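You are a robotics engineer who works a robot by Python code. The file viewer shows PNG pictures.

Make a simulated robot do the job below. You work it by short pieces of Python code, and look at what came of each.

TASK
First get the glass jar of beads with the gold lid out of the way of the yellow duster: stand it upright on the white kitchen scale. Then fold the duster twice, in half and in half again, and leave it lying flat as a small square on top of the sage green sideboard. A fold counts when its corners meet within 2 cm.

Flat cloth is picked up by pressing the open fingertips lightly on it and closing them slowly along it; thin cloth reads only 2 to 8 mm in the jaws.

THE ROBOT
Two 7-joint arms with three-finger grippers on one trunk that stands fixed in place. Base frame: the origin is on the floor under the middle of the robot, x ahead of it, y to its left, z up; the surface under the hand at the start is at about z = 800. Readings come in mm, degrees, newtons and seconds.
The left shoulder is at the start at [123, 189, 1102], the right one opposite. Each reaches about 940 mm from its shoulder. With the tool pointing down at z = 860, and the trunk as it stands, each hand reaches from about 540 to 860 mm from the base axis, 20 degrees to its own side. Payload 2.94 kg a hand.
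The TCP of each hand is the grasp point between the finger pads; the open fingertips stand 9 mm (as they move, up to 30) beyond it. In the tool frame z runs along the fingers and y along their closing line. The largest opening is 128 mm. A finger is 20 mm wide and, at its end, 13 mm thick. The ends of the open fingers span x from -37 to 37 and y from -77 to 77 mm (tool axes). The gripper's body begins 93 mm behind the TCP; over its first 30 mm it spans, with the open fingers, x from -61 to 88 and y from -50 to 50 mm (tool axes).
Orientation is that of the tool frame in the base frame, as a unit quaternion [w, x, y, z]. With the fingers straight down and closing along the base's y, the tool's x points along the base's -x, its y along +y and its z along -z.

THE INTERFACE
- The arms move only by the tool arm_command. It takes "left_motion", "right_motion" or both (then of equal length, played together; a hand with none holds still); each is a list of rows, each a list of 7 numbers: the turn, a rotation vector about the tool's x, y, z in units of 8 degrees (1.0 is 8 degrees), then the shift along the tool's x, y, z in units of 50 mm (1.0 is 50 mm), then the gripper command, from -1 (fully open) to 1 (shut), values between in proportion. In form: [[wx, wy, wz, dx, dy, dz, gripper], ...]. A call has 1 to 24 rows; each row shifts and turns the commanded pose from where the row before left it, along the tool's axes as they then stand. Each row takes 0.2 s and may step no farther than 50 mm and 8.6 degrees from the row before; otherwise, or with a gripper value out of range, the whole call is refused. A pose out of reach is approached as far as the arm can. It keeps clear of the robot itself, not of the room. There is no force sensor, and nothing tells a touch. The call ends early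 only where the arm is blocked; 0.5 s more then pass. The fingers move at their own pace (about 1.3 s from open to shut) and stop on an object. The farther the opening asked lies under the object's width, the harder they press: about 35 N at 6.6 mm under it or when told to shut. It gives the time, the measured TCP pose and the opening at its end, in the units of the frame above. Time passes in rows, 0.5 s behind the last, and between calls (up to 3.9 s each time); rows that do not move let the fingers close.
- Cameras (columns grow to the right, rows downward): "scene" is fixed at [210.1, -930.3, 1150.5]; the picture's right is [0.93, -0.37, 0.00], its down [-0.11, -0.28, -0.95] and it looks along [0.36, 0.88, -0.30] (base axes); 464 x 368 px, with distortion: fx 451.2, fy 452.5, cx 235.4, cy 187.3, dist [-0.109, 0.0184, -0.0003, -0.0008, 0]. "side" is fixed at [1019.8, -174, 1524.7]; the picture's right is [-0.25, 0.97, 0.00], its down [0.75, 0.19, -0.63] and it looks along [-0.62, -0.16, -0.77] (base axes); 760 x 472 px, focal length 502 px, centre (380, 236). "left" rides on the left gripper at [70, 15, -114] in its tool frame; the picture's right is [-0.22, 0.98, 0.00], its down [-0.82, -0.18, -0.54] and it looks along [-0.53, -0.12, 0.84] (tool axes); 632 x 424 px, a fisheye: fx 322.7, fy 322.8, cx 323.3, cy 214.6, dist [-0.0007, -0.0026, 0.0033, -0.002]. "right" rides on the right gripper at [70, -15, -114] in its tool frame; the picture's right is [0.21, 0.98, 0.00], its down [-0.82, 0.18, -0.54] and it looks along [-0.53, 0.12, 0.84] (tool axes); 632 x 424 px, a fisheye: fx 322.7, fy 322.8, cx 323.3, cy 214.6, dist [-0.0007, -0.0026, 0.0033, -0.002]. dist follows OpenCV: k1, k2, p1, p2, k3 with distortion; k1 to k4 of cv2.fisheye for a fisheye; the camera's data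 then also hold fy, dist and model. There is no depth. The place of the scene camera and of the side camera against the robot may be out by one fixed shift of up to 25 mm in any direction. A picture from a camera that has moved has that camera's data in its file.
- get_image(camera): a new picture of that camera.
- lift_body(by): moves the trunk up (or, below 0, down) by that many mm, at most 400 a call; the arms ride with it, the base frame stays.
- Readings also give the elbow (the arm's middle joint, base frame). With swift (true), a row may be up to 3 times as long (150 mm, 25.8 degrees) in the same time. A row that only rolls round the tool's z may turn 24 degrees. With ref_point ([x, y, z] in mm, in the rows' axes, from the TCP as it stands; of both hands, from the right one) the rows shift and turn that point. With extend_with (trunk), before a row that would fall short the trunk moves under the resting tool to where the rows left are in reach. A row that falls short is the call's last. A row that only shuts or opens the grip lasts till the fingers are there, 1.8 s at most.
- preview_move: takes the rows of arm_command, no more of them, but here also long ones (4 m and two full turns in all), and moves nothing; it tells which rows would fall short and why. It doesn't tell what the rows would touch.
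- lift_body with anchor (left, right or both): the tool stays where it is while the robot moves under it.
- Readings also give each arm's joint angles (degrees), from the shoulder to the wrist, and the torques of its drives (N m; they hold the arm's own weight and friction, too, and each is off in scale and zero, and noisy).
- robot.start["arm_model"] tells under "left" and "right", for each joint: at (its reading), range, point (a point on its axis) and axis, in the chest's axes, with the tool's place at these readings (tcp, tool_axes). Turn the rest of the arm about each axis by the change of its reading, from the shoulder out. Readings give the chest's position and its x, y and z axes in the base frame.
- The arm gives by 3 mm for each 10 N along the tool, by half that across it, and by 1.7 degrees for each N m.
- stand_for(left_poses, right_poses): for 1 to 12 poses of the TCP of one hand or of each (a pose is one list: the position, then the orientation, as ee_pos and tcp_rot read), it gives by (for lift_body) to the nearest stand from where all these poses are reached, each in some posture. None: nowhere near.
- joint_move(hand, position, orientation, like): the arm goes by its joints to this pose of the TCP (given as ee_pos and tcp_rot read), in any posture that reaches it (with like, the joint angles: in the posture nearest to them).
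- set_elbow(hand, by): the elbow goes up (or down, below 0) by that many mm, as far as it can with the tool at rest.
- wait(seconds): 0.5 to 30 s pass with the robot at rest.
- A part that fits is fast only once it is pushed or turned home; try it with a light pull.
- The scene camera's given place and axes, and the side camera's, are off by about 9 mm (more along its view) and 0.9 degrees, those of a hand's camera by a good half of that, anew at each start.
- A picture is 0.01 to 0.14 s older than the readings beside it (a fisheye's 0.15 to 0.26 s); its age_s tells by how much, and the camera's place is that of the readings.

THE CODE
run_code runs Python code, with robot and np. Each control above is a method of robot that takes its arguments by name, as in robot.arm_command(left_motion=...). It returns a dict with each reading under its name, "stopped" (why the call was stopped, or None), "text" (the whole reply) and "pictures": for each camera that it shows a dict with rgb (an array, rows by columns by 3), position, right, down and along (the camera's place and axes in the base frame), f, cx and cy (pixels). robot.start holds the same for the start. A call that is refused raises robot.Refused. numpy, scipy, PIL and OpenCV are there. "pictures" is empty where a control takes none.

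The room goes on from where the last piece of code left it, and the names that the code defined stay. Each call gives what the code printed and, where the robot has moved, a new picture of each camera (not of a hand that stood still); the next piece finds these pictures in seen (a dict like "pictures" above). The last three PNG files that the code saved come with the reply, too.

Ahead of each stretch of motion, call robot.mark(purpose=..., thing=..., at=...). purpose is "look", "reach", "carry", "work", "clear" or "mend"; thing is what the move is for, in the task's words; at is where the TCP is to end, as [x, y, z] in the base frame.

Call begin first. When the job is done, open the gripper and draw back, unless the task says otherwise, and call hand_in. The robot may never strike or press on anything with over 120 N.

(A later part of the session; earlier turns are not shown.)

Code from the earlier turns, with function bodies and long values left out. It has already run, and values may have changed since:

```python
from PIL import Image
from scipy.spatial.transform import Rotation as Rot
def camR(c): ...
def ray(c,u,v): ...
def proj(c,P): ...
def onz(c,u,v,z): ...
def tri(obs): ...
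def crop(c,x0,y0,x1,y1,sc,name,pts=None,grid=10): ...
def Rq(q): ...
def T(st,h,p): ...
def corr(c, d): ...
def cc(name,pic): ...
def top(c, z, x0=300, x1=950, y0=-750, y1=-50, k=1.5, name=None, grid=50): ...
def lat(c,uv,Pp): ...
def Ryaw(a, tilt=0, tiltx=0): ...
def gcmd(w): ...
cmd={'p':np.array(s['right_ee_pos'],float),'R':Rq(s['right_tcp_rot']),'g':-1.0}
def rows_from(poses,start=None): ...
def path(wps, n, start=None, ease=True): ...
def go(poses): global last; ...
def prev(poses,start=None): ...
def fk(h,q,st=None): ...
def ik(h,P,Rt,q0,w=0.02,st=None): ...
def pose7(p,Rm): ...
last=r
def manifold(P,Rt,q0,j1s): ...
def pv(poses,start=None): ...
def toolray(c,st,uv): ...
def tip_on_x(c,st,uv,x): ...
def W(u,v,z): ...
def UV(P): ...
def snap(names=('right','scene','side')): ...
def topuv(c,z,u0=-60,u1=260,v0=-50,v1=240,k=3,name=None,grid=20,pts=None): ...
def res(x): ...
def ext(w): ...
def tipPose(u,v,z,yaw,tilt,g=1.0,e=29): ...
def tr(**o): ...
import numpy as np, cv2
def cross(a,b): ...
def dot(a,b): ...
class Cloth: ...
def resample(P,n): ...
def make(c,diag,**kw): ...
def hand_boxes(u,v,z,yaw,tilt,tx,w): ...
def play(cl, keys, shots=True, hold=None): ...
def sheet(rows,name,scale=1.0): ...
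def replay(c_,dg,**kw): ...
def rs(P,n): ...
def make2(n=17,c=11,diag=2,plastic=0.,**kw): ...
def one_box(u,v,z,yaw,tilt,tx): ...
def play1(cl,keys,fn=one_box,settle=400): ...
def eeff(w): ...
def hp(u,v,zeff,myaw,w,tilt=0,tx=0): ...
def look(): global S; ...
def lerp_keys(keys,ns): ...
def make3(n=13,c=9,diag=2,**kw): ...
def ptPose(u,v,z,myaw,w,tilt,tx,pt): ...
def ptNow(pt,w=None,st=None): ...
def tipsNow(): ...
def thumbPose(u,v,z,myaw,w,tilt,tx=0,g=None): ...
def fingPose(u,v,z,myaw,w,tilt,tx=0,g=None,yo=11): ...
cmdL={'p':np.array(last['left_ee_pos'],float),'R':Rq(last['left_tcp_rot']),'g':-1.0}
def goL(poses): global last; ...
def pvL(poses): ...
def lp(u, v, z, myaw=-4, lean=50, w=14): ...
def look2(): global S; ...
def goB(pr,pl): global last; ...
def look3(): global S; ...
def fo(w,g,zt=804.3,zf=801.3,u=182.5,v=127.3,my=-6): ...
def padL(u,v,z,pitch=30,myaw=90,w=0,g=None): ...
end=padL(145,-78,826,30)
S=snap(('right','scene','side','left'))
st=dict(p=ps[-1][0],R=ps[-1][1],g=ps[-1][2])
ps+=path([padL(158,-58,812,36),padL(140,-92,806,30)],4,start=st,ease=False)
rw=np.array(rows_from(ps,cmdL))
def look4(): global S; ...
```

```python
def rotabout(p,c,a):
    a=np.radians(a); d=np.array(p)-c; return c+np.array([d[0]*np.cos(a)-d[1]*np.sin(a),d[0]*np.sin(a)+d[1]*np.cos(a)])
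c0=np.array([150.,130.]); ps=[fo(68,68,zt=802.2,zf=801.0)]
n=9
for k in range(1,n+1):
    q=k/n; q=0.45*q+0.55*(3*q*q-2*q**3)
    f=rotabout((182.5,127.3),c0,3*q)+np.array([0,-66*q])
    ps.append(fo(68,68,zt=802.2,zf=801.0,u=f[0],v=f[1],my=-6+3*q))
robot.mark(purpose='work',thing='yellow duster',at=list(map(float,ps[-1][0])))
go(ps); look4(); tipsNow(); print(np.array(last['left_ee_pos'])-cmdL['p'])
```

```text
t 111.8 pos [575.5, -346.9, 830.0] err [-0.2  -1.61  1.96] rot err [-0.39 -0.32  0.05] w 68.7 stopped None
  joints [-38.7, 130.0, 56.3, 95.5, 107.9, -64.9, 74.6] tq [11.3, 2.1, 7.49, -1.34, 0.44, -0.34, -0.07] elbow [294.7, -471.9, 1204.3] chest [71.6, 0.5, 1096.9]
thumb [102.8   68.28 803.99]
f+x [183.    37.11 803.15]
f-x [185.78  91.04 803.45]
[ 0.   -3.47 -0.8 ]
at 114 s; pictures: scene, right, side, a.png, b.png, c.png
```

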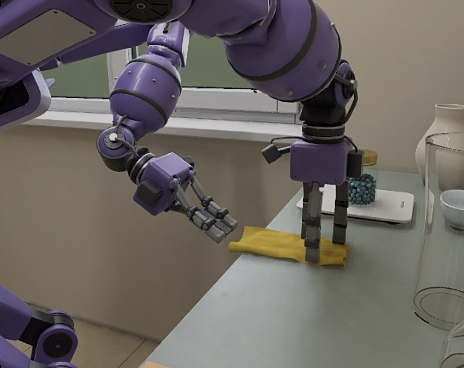

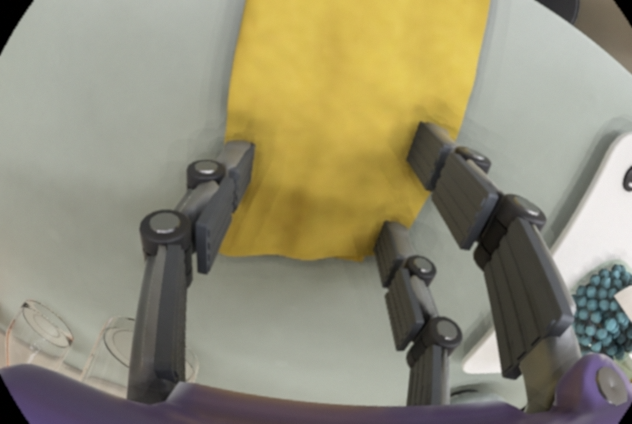

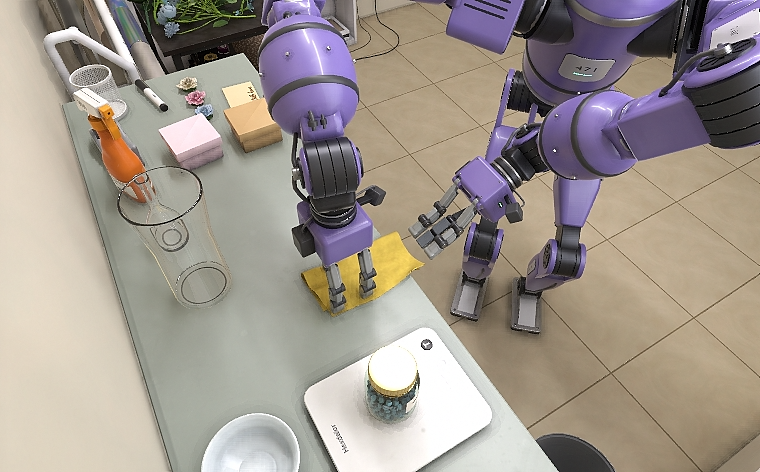

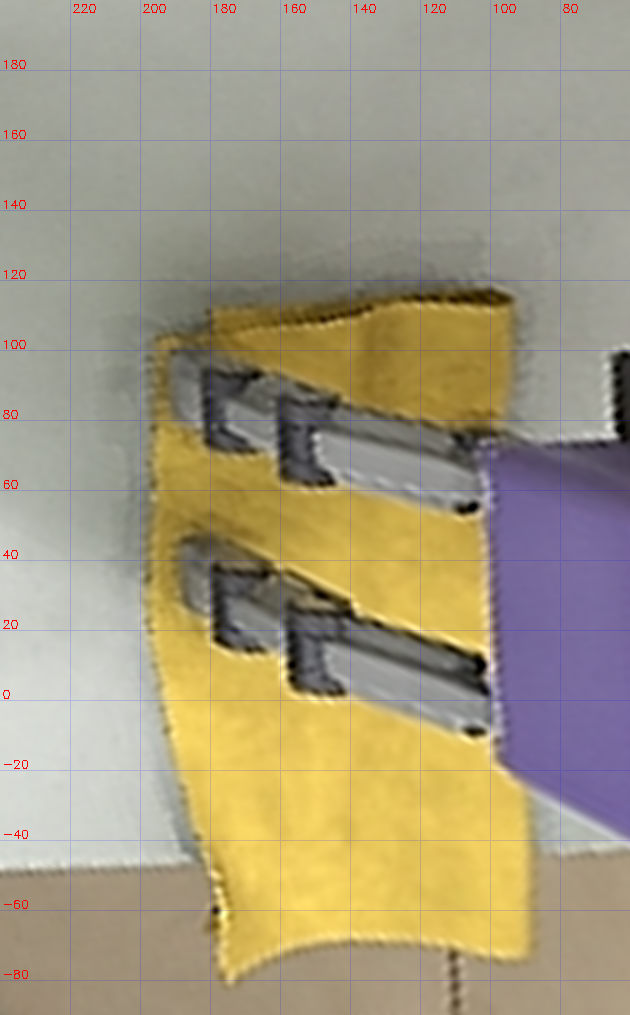

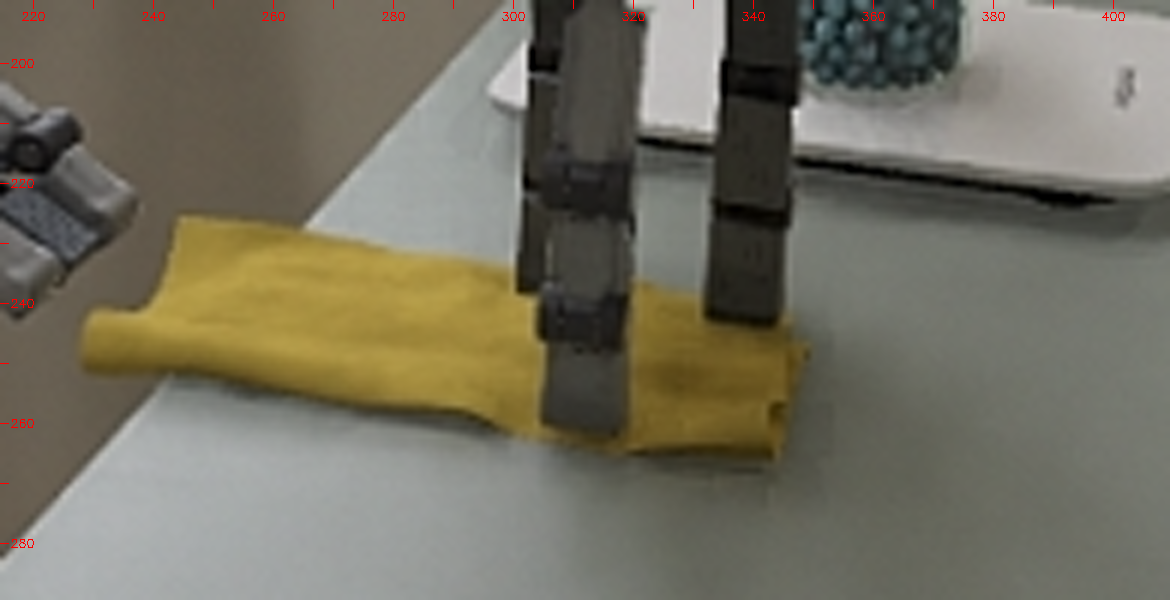

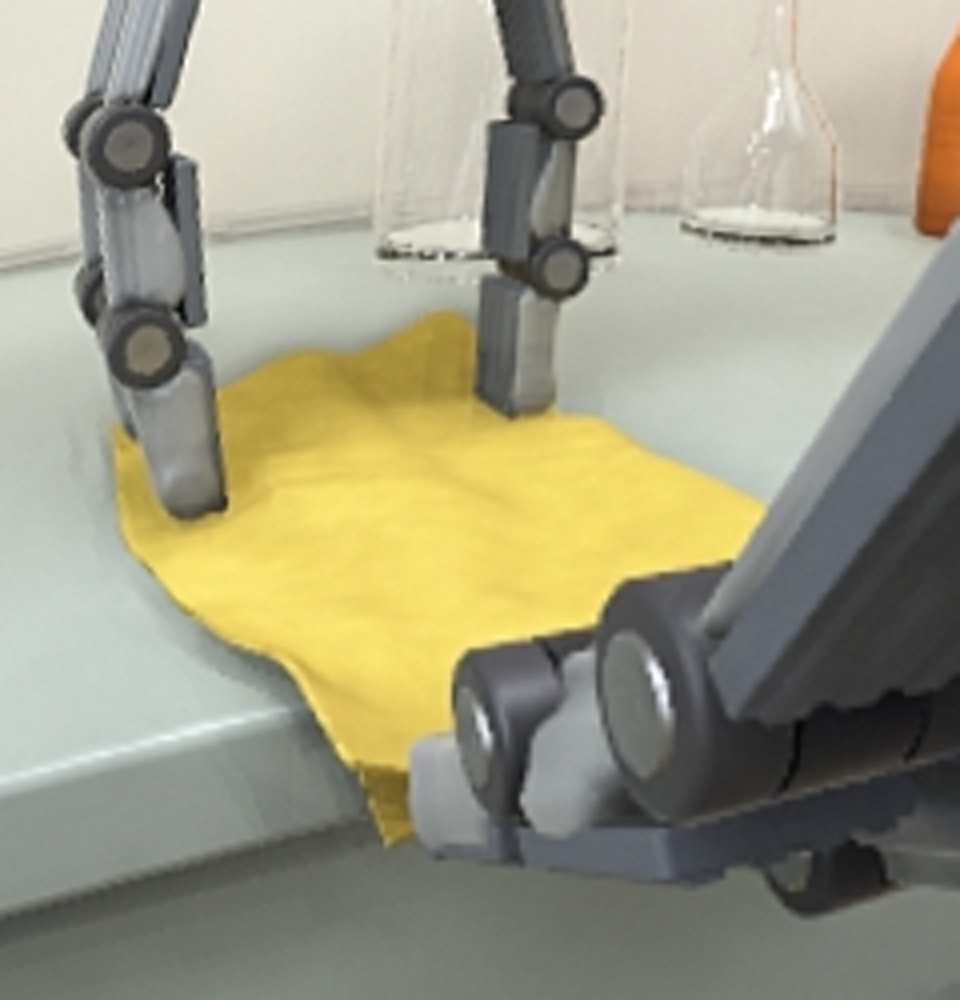

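```python
crop(S['side'],295,260,345,322,16,'a.png',grid=5)
crop(S['right'],320,190,440,280,9,'b.png',grid=5)
crop(S['side'],385,225,430,285,16,'c.png',grid=5)
```

```text
at 114 s; pictures: a.png, b.png, c.png
```

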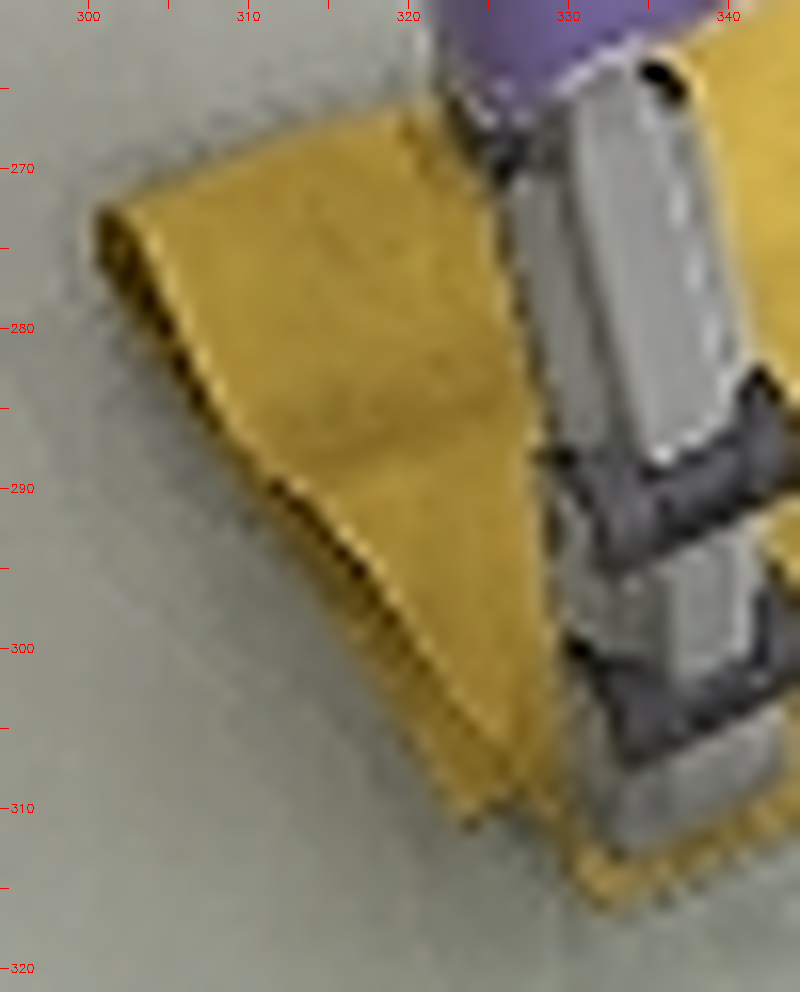

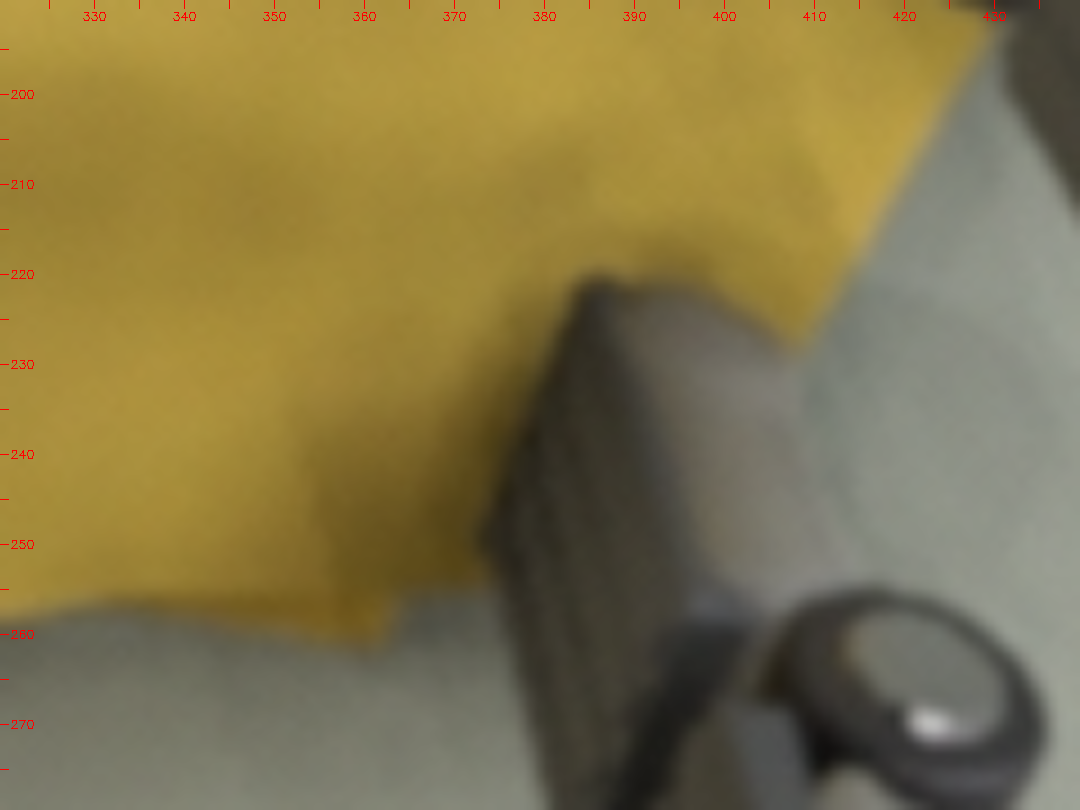

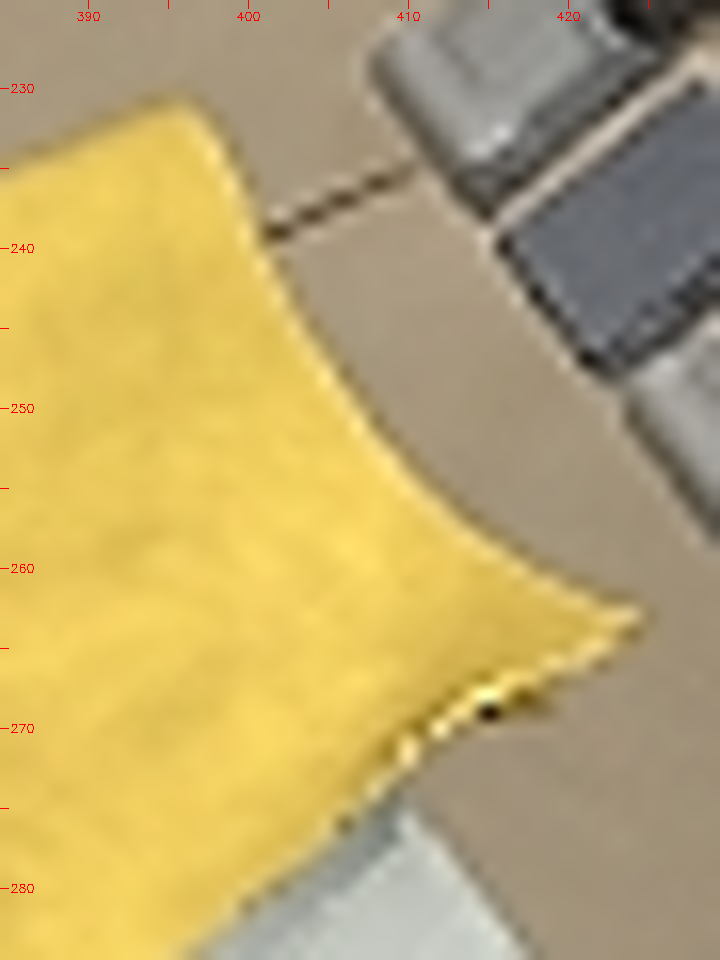

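```python
print('C',tr(side=(323.7,311.3),right=(362,262)),UV(onz(S['side'],323.7,311.3,801)),UV(onz(S['right'],362,262,801)))
print('D',UV(onz(S['side'],332.3,316.5,803)),UV(onz(S['side'],332.3,316.5,801)))
print('top edge',[UV(onz(S['right'],*p,803)) for p in [(409,227),(428,194),(364,255.5),(374,255)]])
# left crop was rot90 of [0:240,270:520] x4
def lpx(X,Y): return (270+(1000-Y)/4-0.5, X/4-0.5)
print('B',tr(side=(419,268.7),left=lpx(386,849)))
print('A',tr(side=(425,263),left=lpx(346,765)),tr(side=(425,263),scene=(244,225.7)))
print('fold near',tr(side=(396,231),scene=(229.5,241.5)))
print('fold far',tr(side=(301,272.5),scene=(343,257)))
```

```text
C (array([180.39, 111.32, 802.17]), [0.1, 0.1]) [179.63 111.18 801.  ] [180.9  112.19 801.  ]
D [195.91 103.4  803.  ] [194.79 103.03 801.  ]
top edge [array([195.9 ,  81.57, 803.  ]), array([197.23,  60.7 , 803.  ]), array([179.56, 105.79, 803.  ]), array([184.77, 104.04, 803.  ])]
B (array([173.36, -72.71, 787.81]), [1.1, 1.1])
A (array([178.72, -80.13, 806.08]), [1.2, 1.2]) (array([178.78, -79.15, 808.63]), [0.0, 0.0])
fold near (array([ 97.09, -68.5 , 814.04]), [0.4, 0.4])
fold far (array([104.39, 116.19, 818.6 ]), [0.7, 0.7])
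at 114 s; pictures: none, as the robot has not moved
```

```python
p0=cmd['p'].copy()
ps=[(p0+np.array([0,0,dz]),cmd['R'],cmd['g']) for dz in (4,12,20)]
robot.mark(purpose='clear',thing='yellow duster',at=list(map(float,ps[-1][0])))
go(ps); look4()
crop(S['right'],200,170,440,310,5,'b.png',grid=10)
```

```text
t 116.1 pos [575.9, -345.1, 847.1] err [ 0.2   0.19 -0.94] rot err [-0.09 -0.19  0.16] w 68.6 stopped None
  joints [-36.4, 129.2, 56.6, 95.8, 108.5, -67.8, 74.5] tq [14.16, 1.37, 10.43, -3.42, 0.08, -0.1, -0.17] elbow [291.3, -476.0, 1208.6] chest [72.0, 0.3, 1096.9]
at 119 s; pictures: scene, right, side, a.png, c.png, b.png
```

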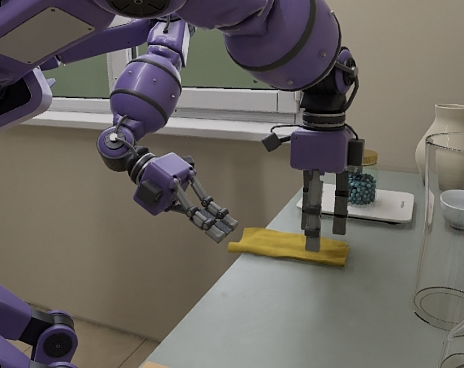

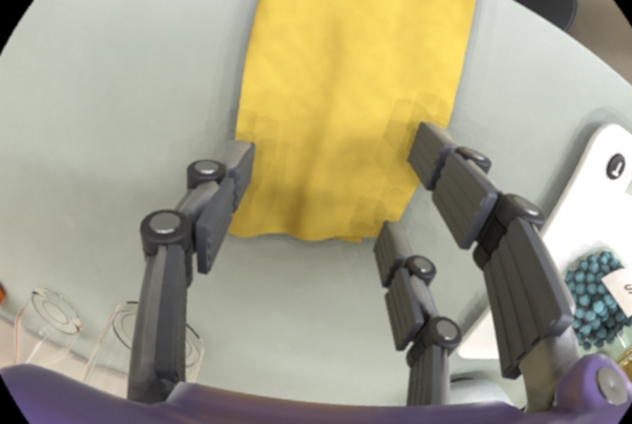

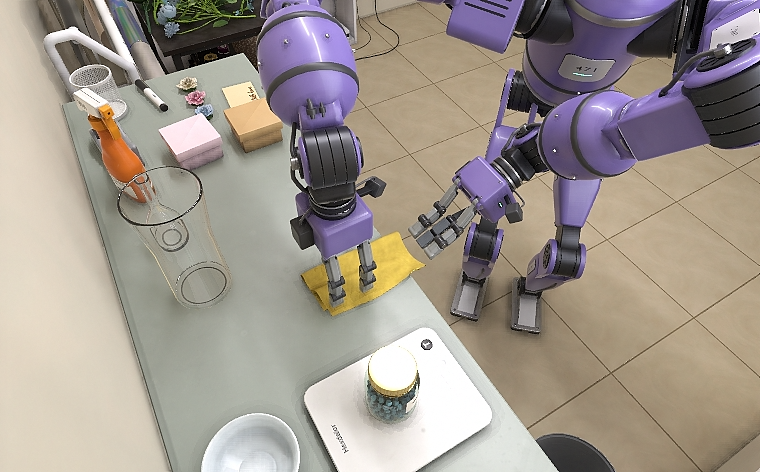

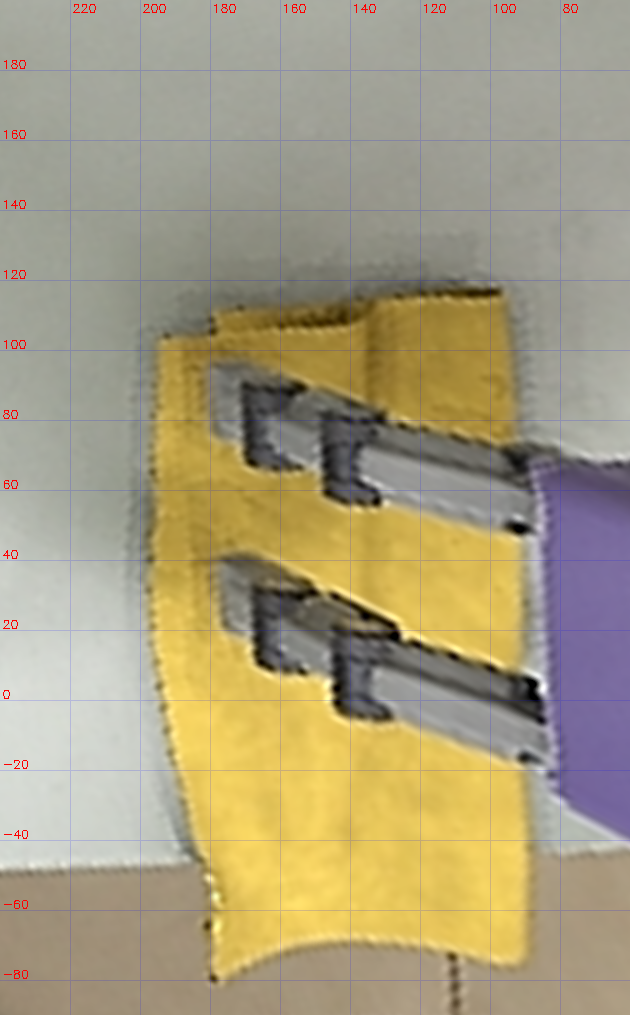

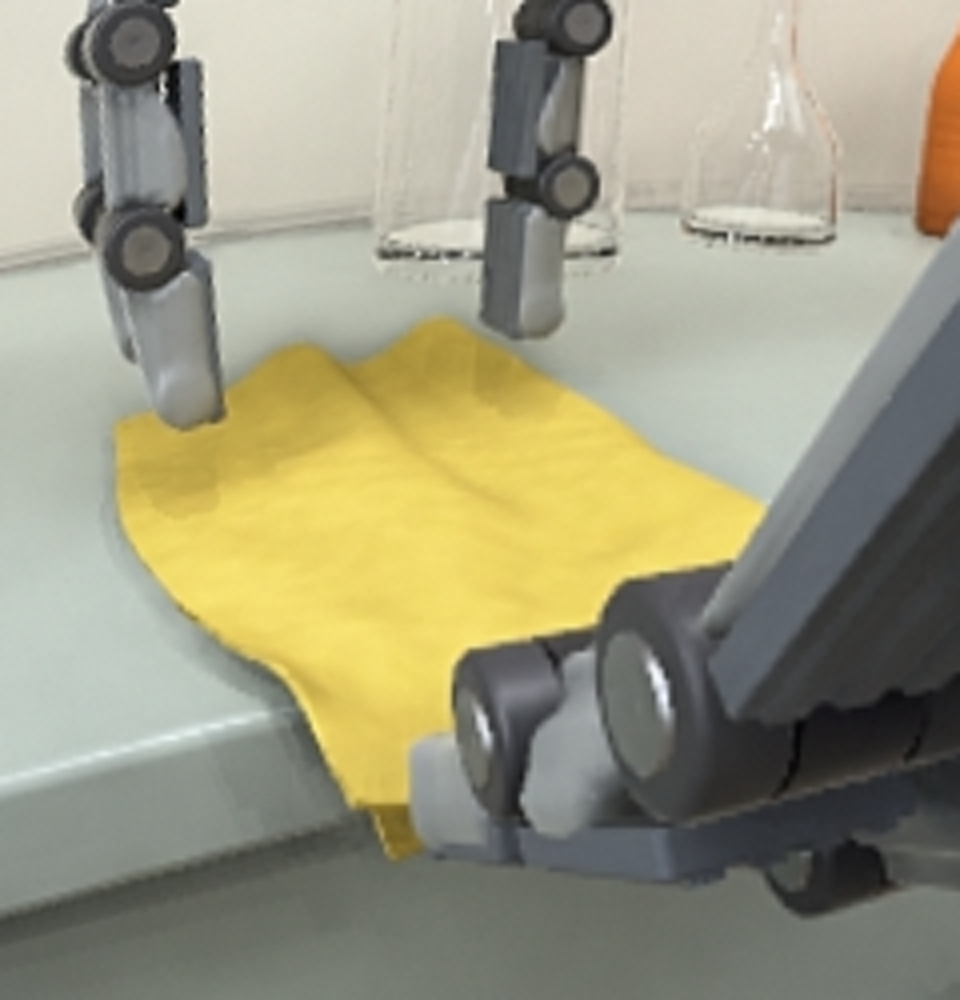

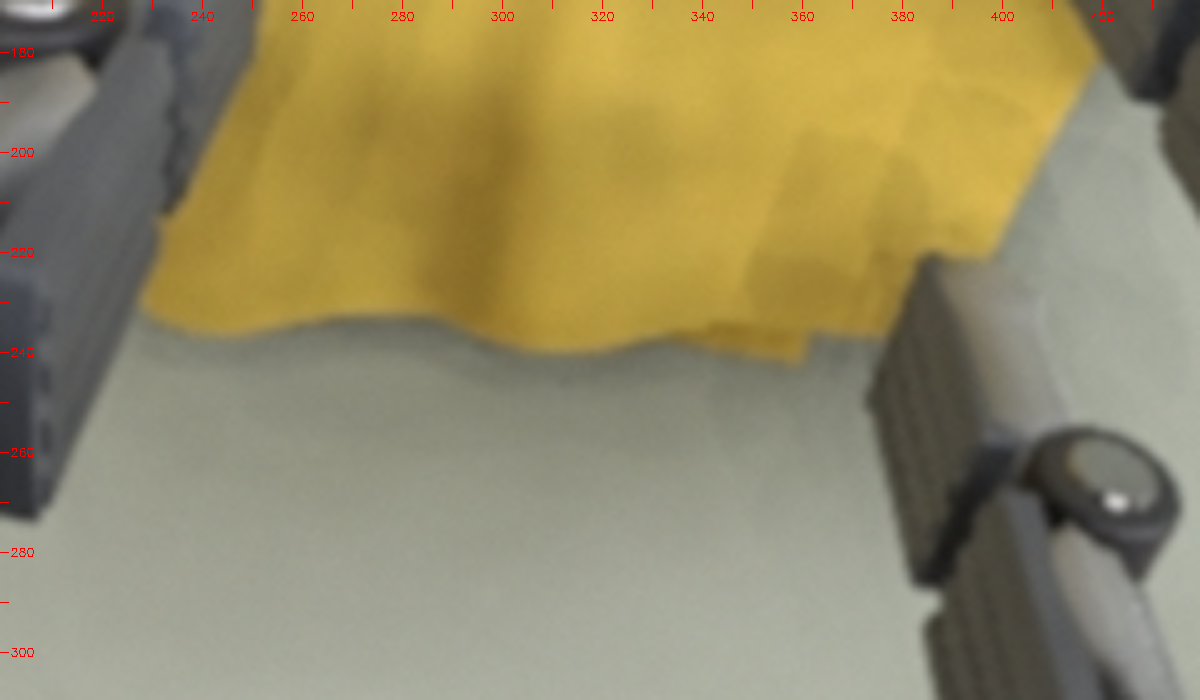

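```python
c=S['right']
print('C',tr(side=(323.3,311),right=(360,242.3)),UV(onz(c,360,242.3,802)))
for p in [(335,238),(347,240)]: print('bottom edge',UV(onz(c,*p,802)))
for p,z in [((345,234.3),805),((361,236),804),((378,237),803.5),((310,239.8),813),((278,232),806),((245,236.5),816),((228,231),808)]: print('top edge',UV(onz(c,*p,z)))
w=last['right_width']; P0=np.array(last['right_ee_pos']); R0=Rq(last['right_tcp_rot'])
pts=[P0+R0@np.array([x,y,eeff(w)]) for x,y in [(10,-w/2),(-10,-w/2),(10,-w/2-13),(37,w/2),(17,w/2),(-17,w/2),(-37,w/2)]]
pp=proj(c,np.array(pts)); print(pp)
crop(c,200,100,460,270,4,'a.png',pts=pp)
# left tip geometry check
c=S['left']; P0=np.array(last['left_ee_pos']); R0=Rq(last['left_tcp_rot'])
pp=proj(c,np.array([P0+R0@np.array([37,y,27]) for y in (-6,-4,0,4,9,13)])); print(pp)
crop(c,280,85,380,185,9,'b.png',pts=pp)
crop(S['side'],295,260,345,322,16,'c.png',grid=5)
```

```text
C (array([179.34, 110.92, 800.71]), [0.8, 0.8]) [179.38 109.25 802.  ]
bottom edge [164.07 110.24 802.  ]
bottom edge [171.34 109.72 802.  ]
top edge [168.08 103.93 805.  ]
top edge [177.7  103.26 804.  ]
top edge [187.82 101.58 803.5 ]
top edge [148.6  107.26 813.  ]
top edge [130.68 112.33 806.  ]
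top edge [113.45 112.99 816.  ]
top edge [102.25 118.57 808.  ]
[[253.74 143.95]
 [248.57 183.06]
 [225.64 139.03]
 [420.44 121.22]
 [406.07 161.45]
 [383.22 221.56]
 [371.21 251.5 ]]
[[306.89 105.12]
 [311.28 104.15]
 [320.11 102.23]
 [328.98 100.37]
 [340.11  98.11]
 [349.03  96.37]]
at 119 s; pictures: a.png, b.png, c.png
```

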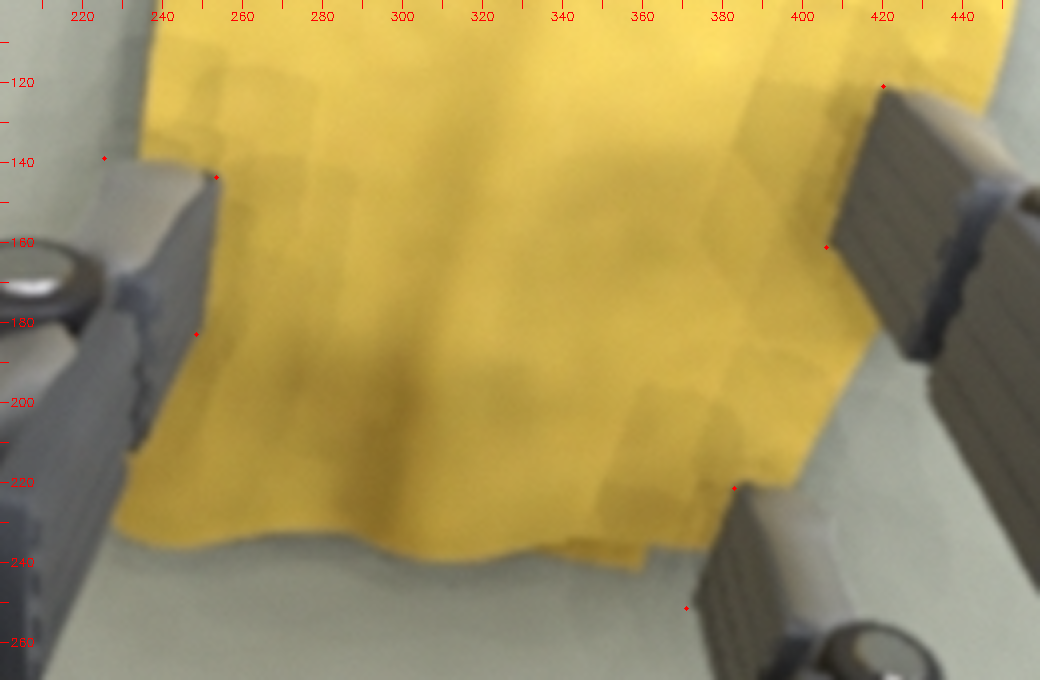

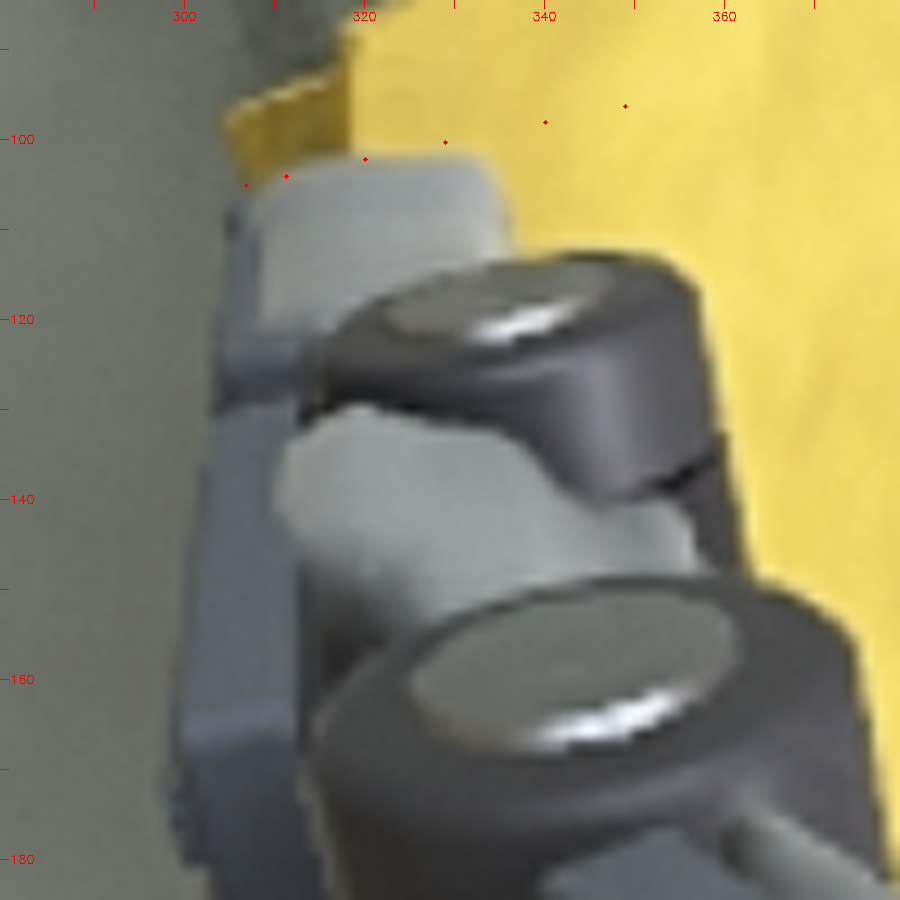

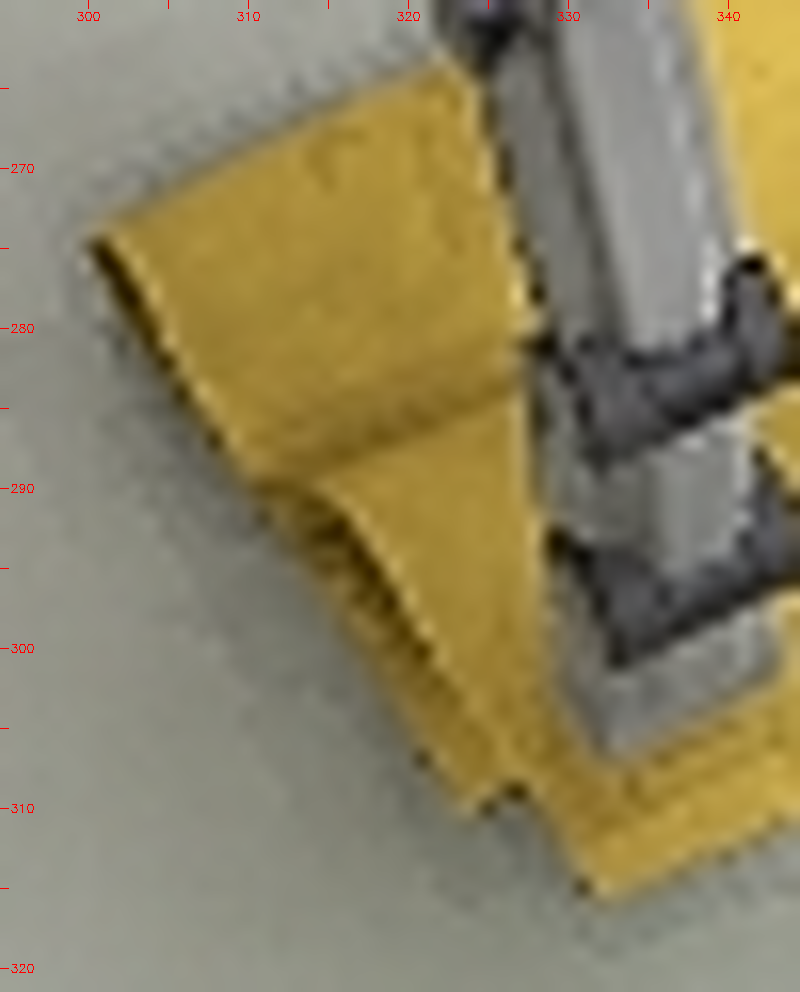

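```python
def pinR(u,v,z,w=45,my=-3,tilt=-4.5,tx=-3): return ptPose(u,v,z,my,w,tilt,tx,(10,-w/2-3))
def padC(u,v,z,pitch=30,myaw=75,roll=4,pt=(-37,-6.5,25)):
    Rm=Ryaw(-myaw-47,-(90-pitch),0)@Rot.from_euler('z',roll,degrees=True).as_matrix()
    return (W(u,v,z)-Rm@np.array(pt),Rm,1.0)
p=padC(131,98,803)
for x in (-37,-17,0,17,37): print(x,UV(p[0]+p[1]@np.array([x,-6.5,25])),UV(p[0]+p[1]@np.array([x,6.5,27])))
print('cam',UV(p[0]+p[1]@np.array([70,15,-114])),'body',[UV(p[0]+p[1]@np.array([x,45,-93])) for x in (-45,45)])
r=pinR(176,105.5,800.5)
for pt in [(10,-25.5),(-10,-25.5),(37,22.5),(-37,22.5)]: print(UV(r[0]+r[1]@np.array([*pt,eeff(45)])))
print('camR',UV(r[0]+r[1]@np.array([70,-15,-114])))
pr=path([pinR(150,92,826,w=55),pinR(176,106,807)],8)
pl=path([padC(105,-84,826,myaw=88,roll=1),padC(118,10,832,myaw=81,roll=3),padC(131,97,820)],11,start=cmdL)
print(pv(pr+[pinR(176,105.5,800.5)]),pvL(pl+[padC(131,98,803),padC(102,98,803)]))
```

```text
-37 [131.  98. 803.] [132.25 106.17 813.23]
-17 [150.45  93.51 804.21] [151.7  101.68 814.44]
0 [166.99  89.69 805.24] [168.24  97.86 815.47]
17 [183.52  85.88 806.26] [184.77  94.05 816.49]
37 [202.97  81.39 807.47] [204.22  89.56 817.7 ]
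cam [205.24 -31.55 897.54] body [array([ 99.95,  26.83, 906.01]), array([187.48,   6.62, 911.45])]
[176.  105.5 800.5]
[176.96 125.45 801.54]
[222.49  76.06 802.86]
[226.05 149.88 806.72]
camR [172.01  38.23 940.23]
every row is in reach every row is in reach
at 121 s; pictures: scene, side
```

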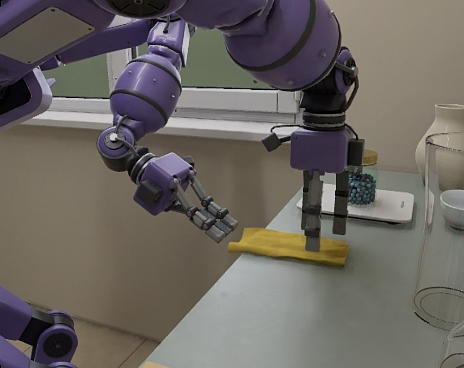

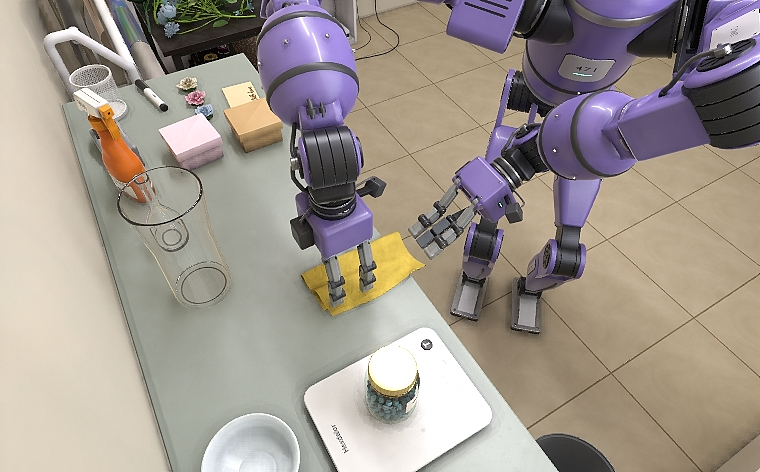

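```python
def pinR(u,v,z,w=55,my=1,tilt=-4,tx=-2.5): return ptPose(u,v,z,my,w,tilt,tx,(10,-w/2-3))
pr=path([pinR(150,92,826,w=60,my=-1,tilt=-2,tx=-1),pinR(176,106,806)],8)
pl=path([padC(105,-84,826,myaw=88,roll=1),padC(118,10,830,myaw=80,roll=3),padC(131,85,820,29,74),padC(132,97,815,29,73)],12,start=cmdL)
robot.mark(purpose='mend',thing='yellow duster',at=list(map(float,pr[-1][0])))
goB(pr,pl)
def look5():
    global S
    S=snap(('right','scene','side','left'))
    crop(S['right'],130,40,400,240,4,'a.png'); crop(S['scene'],215,190,410,290,6,'b.png'); crop(S['side'],285,225,430,330,7,'c.png')
look5()
print('R',UV(np.array(last['right_ee_pos'])+Rq(last['right_tcp_rot'])@np.array([10,-last['right_width']/2-3,eeff(55)])),'L',UV(np.array(last['left_ee_pos'])+Rq(last['left_tcp_rot'])@np.array([-37,-6.5,25])))
```

```text
t 125.2 R err [-0.42  1.08 -0.24] [ 0.2   0.18 -0.24] w 55.3 | L err [-1.69 -0.49 -1.55] w 0.0 stopped None
  jR [-43.6, 138.4, 59.1, 80.5, 113.1, -61.6, 71.2] jL [142.0, 6.5, -117.0, 90.5, 29.6, -58.6, 31.2]
R [176.13 104.96 805.88] L [130.44  96.2  813.43]
at 128 s; pictures: scene, right, left, side, a.png, b.png, c.png
```

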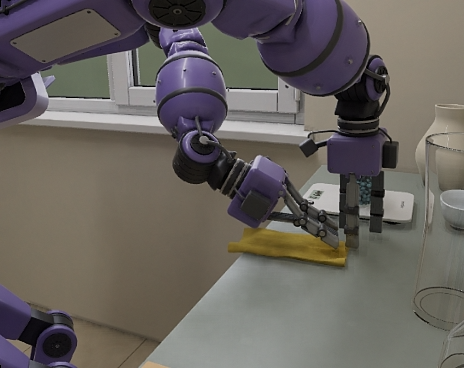

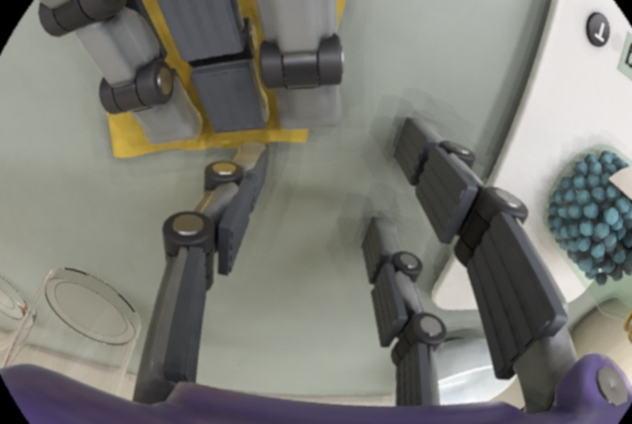

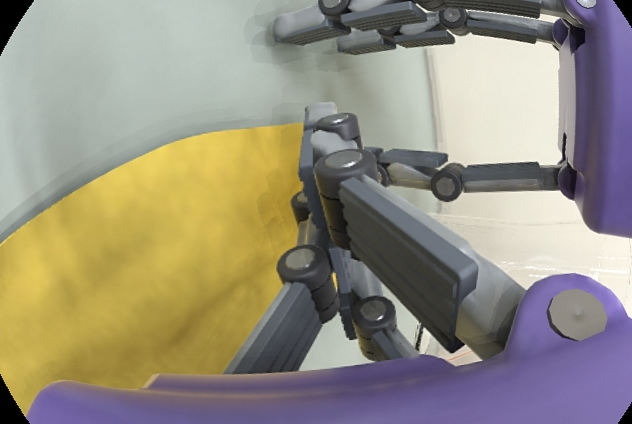

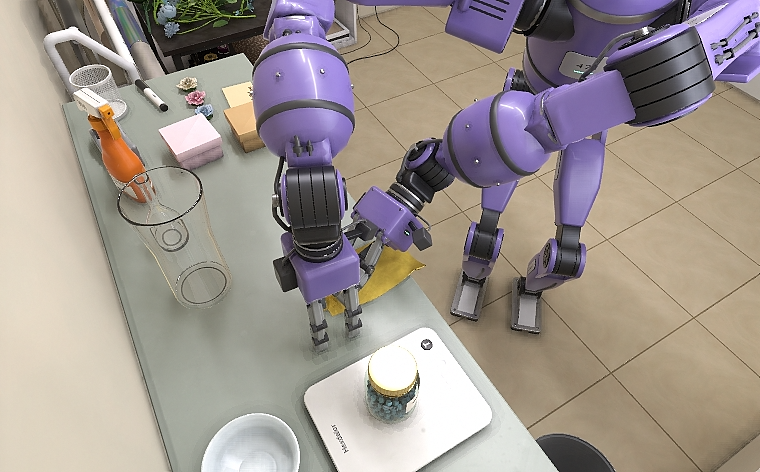

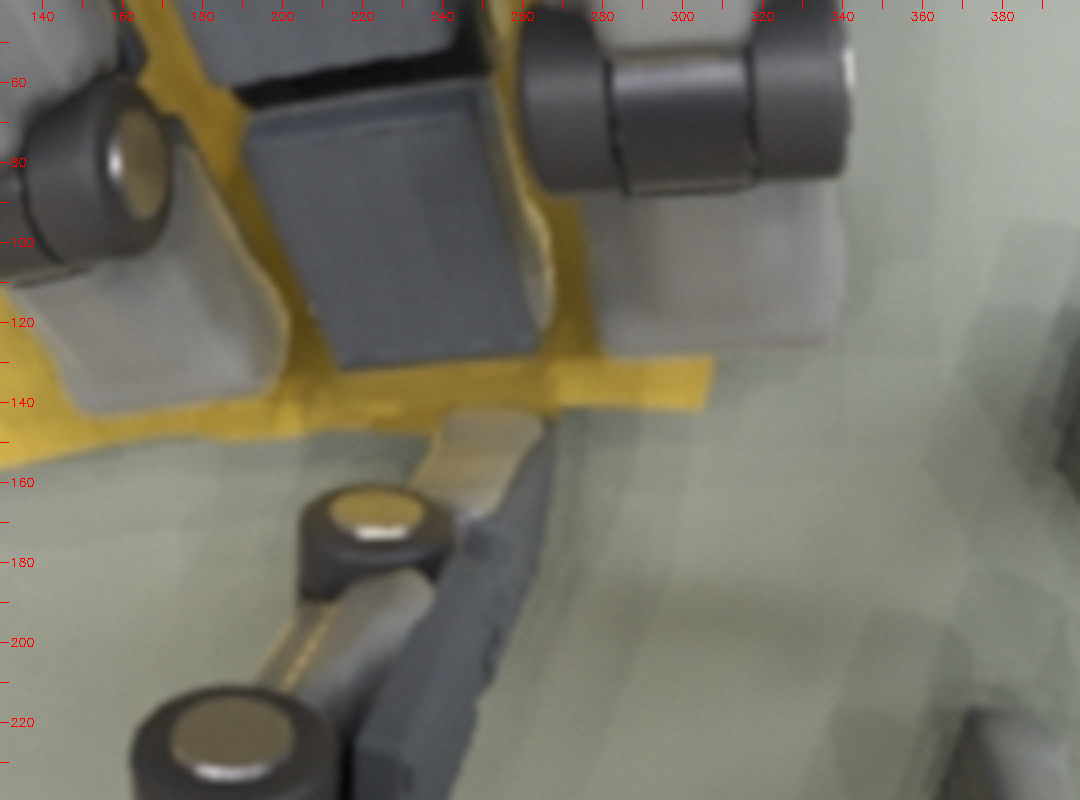

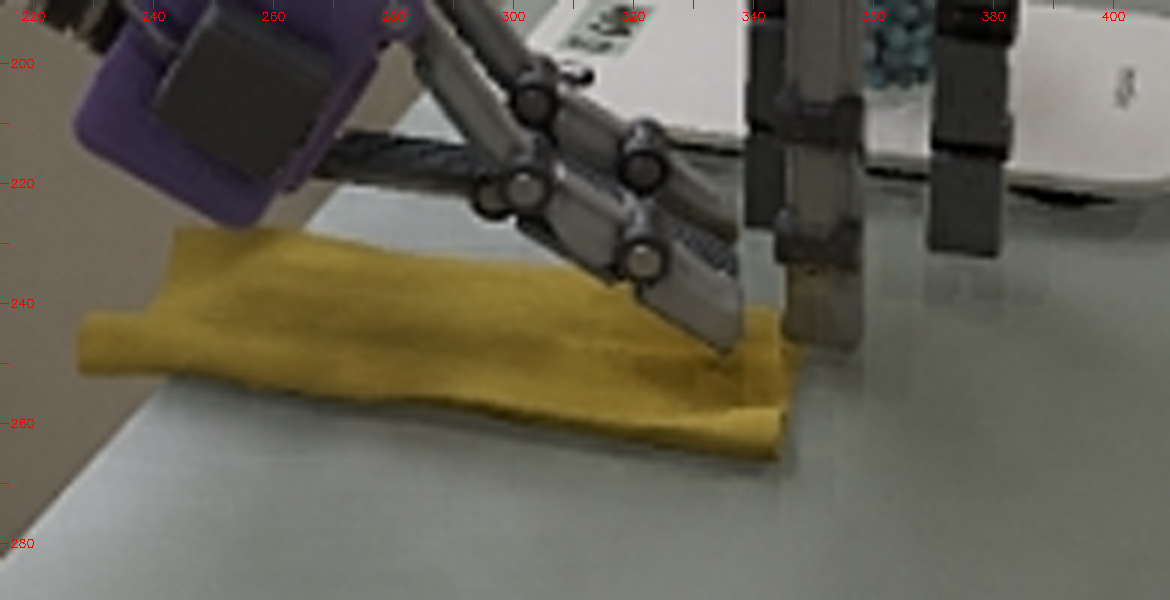

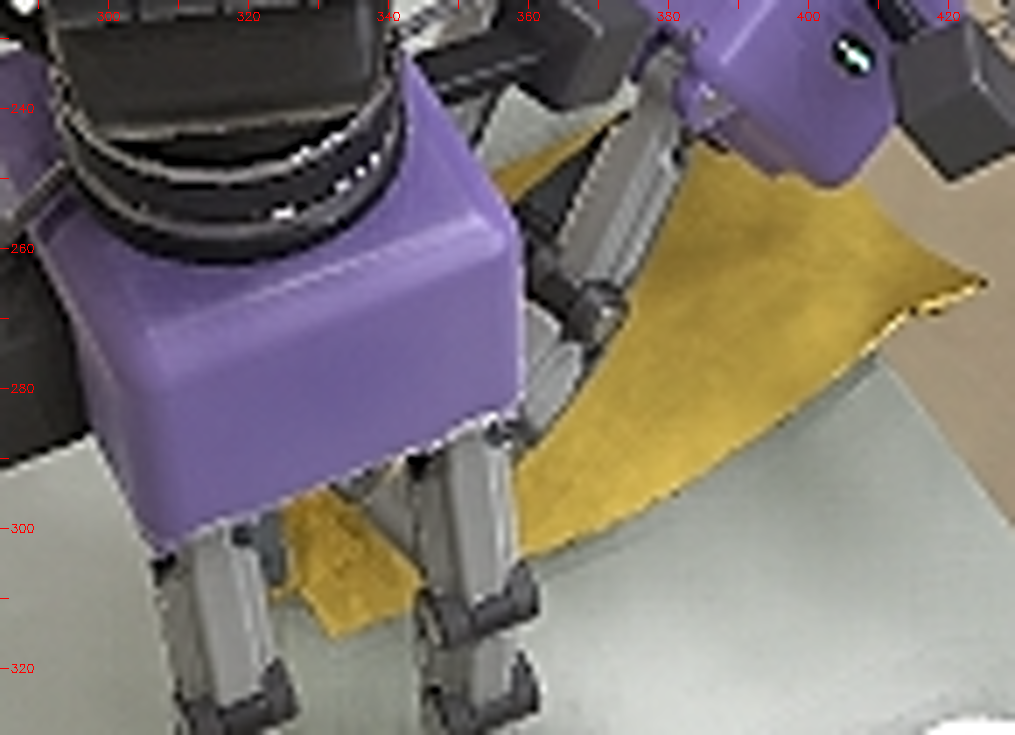

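```python
c=S['right']
crop(c,190,115,320,175,8,'a.png',grid=5)
for p,z in [((306,141.8),803),((268,142.3),803.8),((228,141.5),806),((235,148),802),((205,148.5),802)]: print(p,UV(onz(c,*p,z)))
for p in [(245,142),(262,143),(268,145)]: print('thumb',UV(onz(c,*p,806)))
```

```text
(306, 141.8) [196.52 102.57 803.  ]
(268, 142.3) [179.7  105.23 803.8 ]
(228, 141.5) [161.91 106.43 806.  ]
(235, 148) [164.76 111.12 802.  ]
(205, 148.5) [150.39 113.28 802.  ]
thumb [169.59 105.61 806.  ]
thumb [177.18 104.99 806.  ]
thumb [179.94 105.55 806.  ]
at 128 s; pictures: a.png
```

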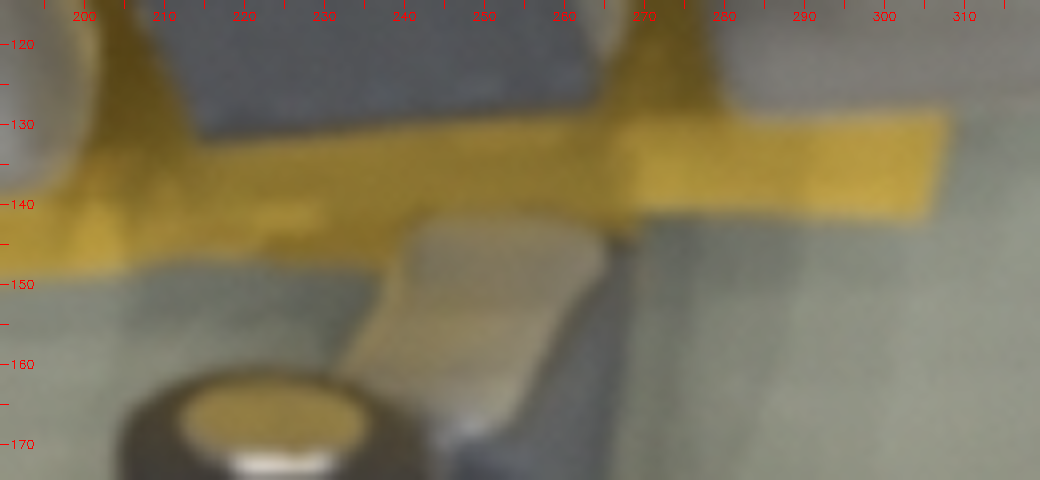

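```python
pr=[pinR(176,108.3,805),pinR(176,108.3,802),pinR(176,108.3,800.0)]
pl=[padC(133,96.5,812,29,73),padC(133,96,808,29,73),padC(133,96,805,29,73),padC(133,96,803.3,29,73),padC(131,96,803.3,29,73),padC(126,96,803.3,29,73),padC(121,96,803.3,29,73)]
robot.mark(purpose='mend',thing='yellow duster',at=list(map(float,pl[-1][0])))
goB(pr,pl); look5()
def where():
    print('R',UV(np.array(last['right_ee_pos'])+Rq(last['right_tcp_rot'])@np.array([10,-last['right_width']/2-3,eeff(55)])),'L',UV(np.array(last['left_ee_pos'])+Rq(last['left_tcp_rot'])@np.array([-37,-6.5,25])))
where(); crop(S['right'],80,60,340,200,4,'a.png')
```

```text
t 130.3 R err [ 0.81 -0.14  3.06] [ 0.36 -0.01 -0.3 ] w 55.6 | L err [-0.26 -2.72 -0.85] w 0.0 stopped None
  jR [-44.1, 138.8, 58.9, 79.6, 113.4, -61.4, 70.6] jL [140.5, 4.8, -116.8, 89.2, 29.1, -59.6, 31.2]
R [175.95 109.11 803.22] L [118.96  97.8  802.43]
at 130 s; pictures: scene, right, left, side, b.png, c.png, a.png
```

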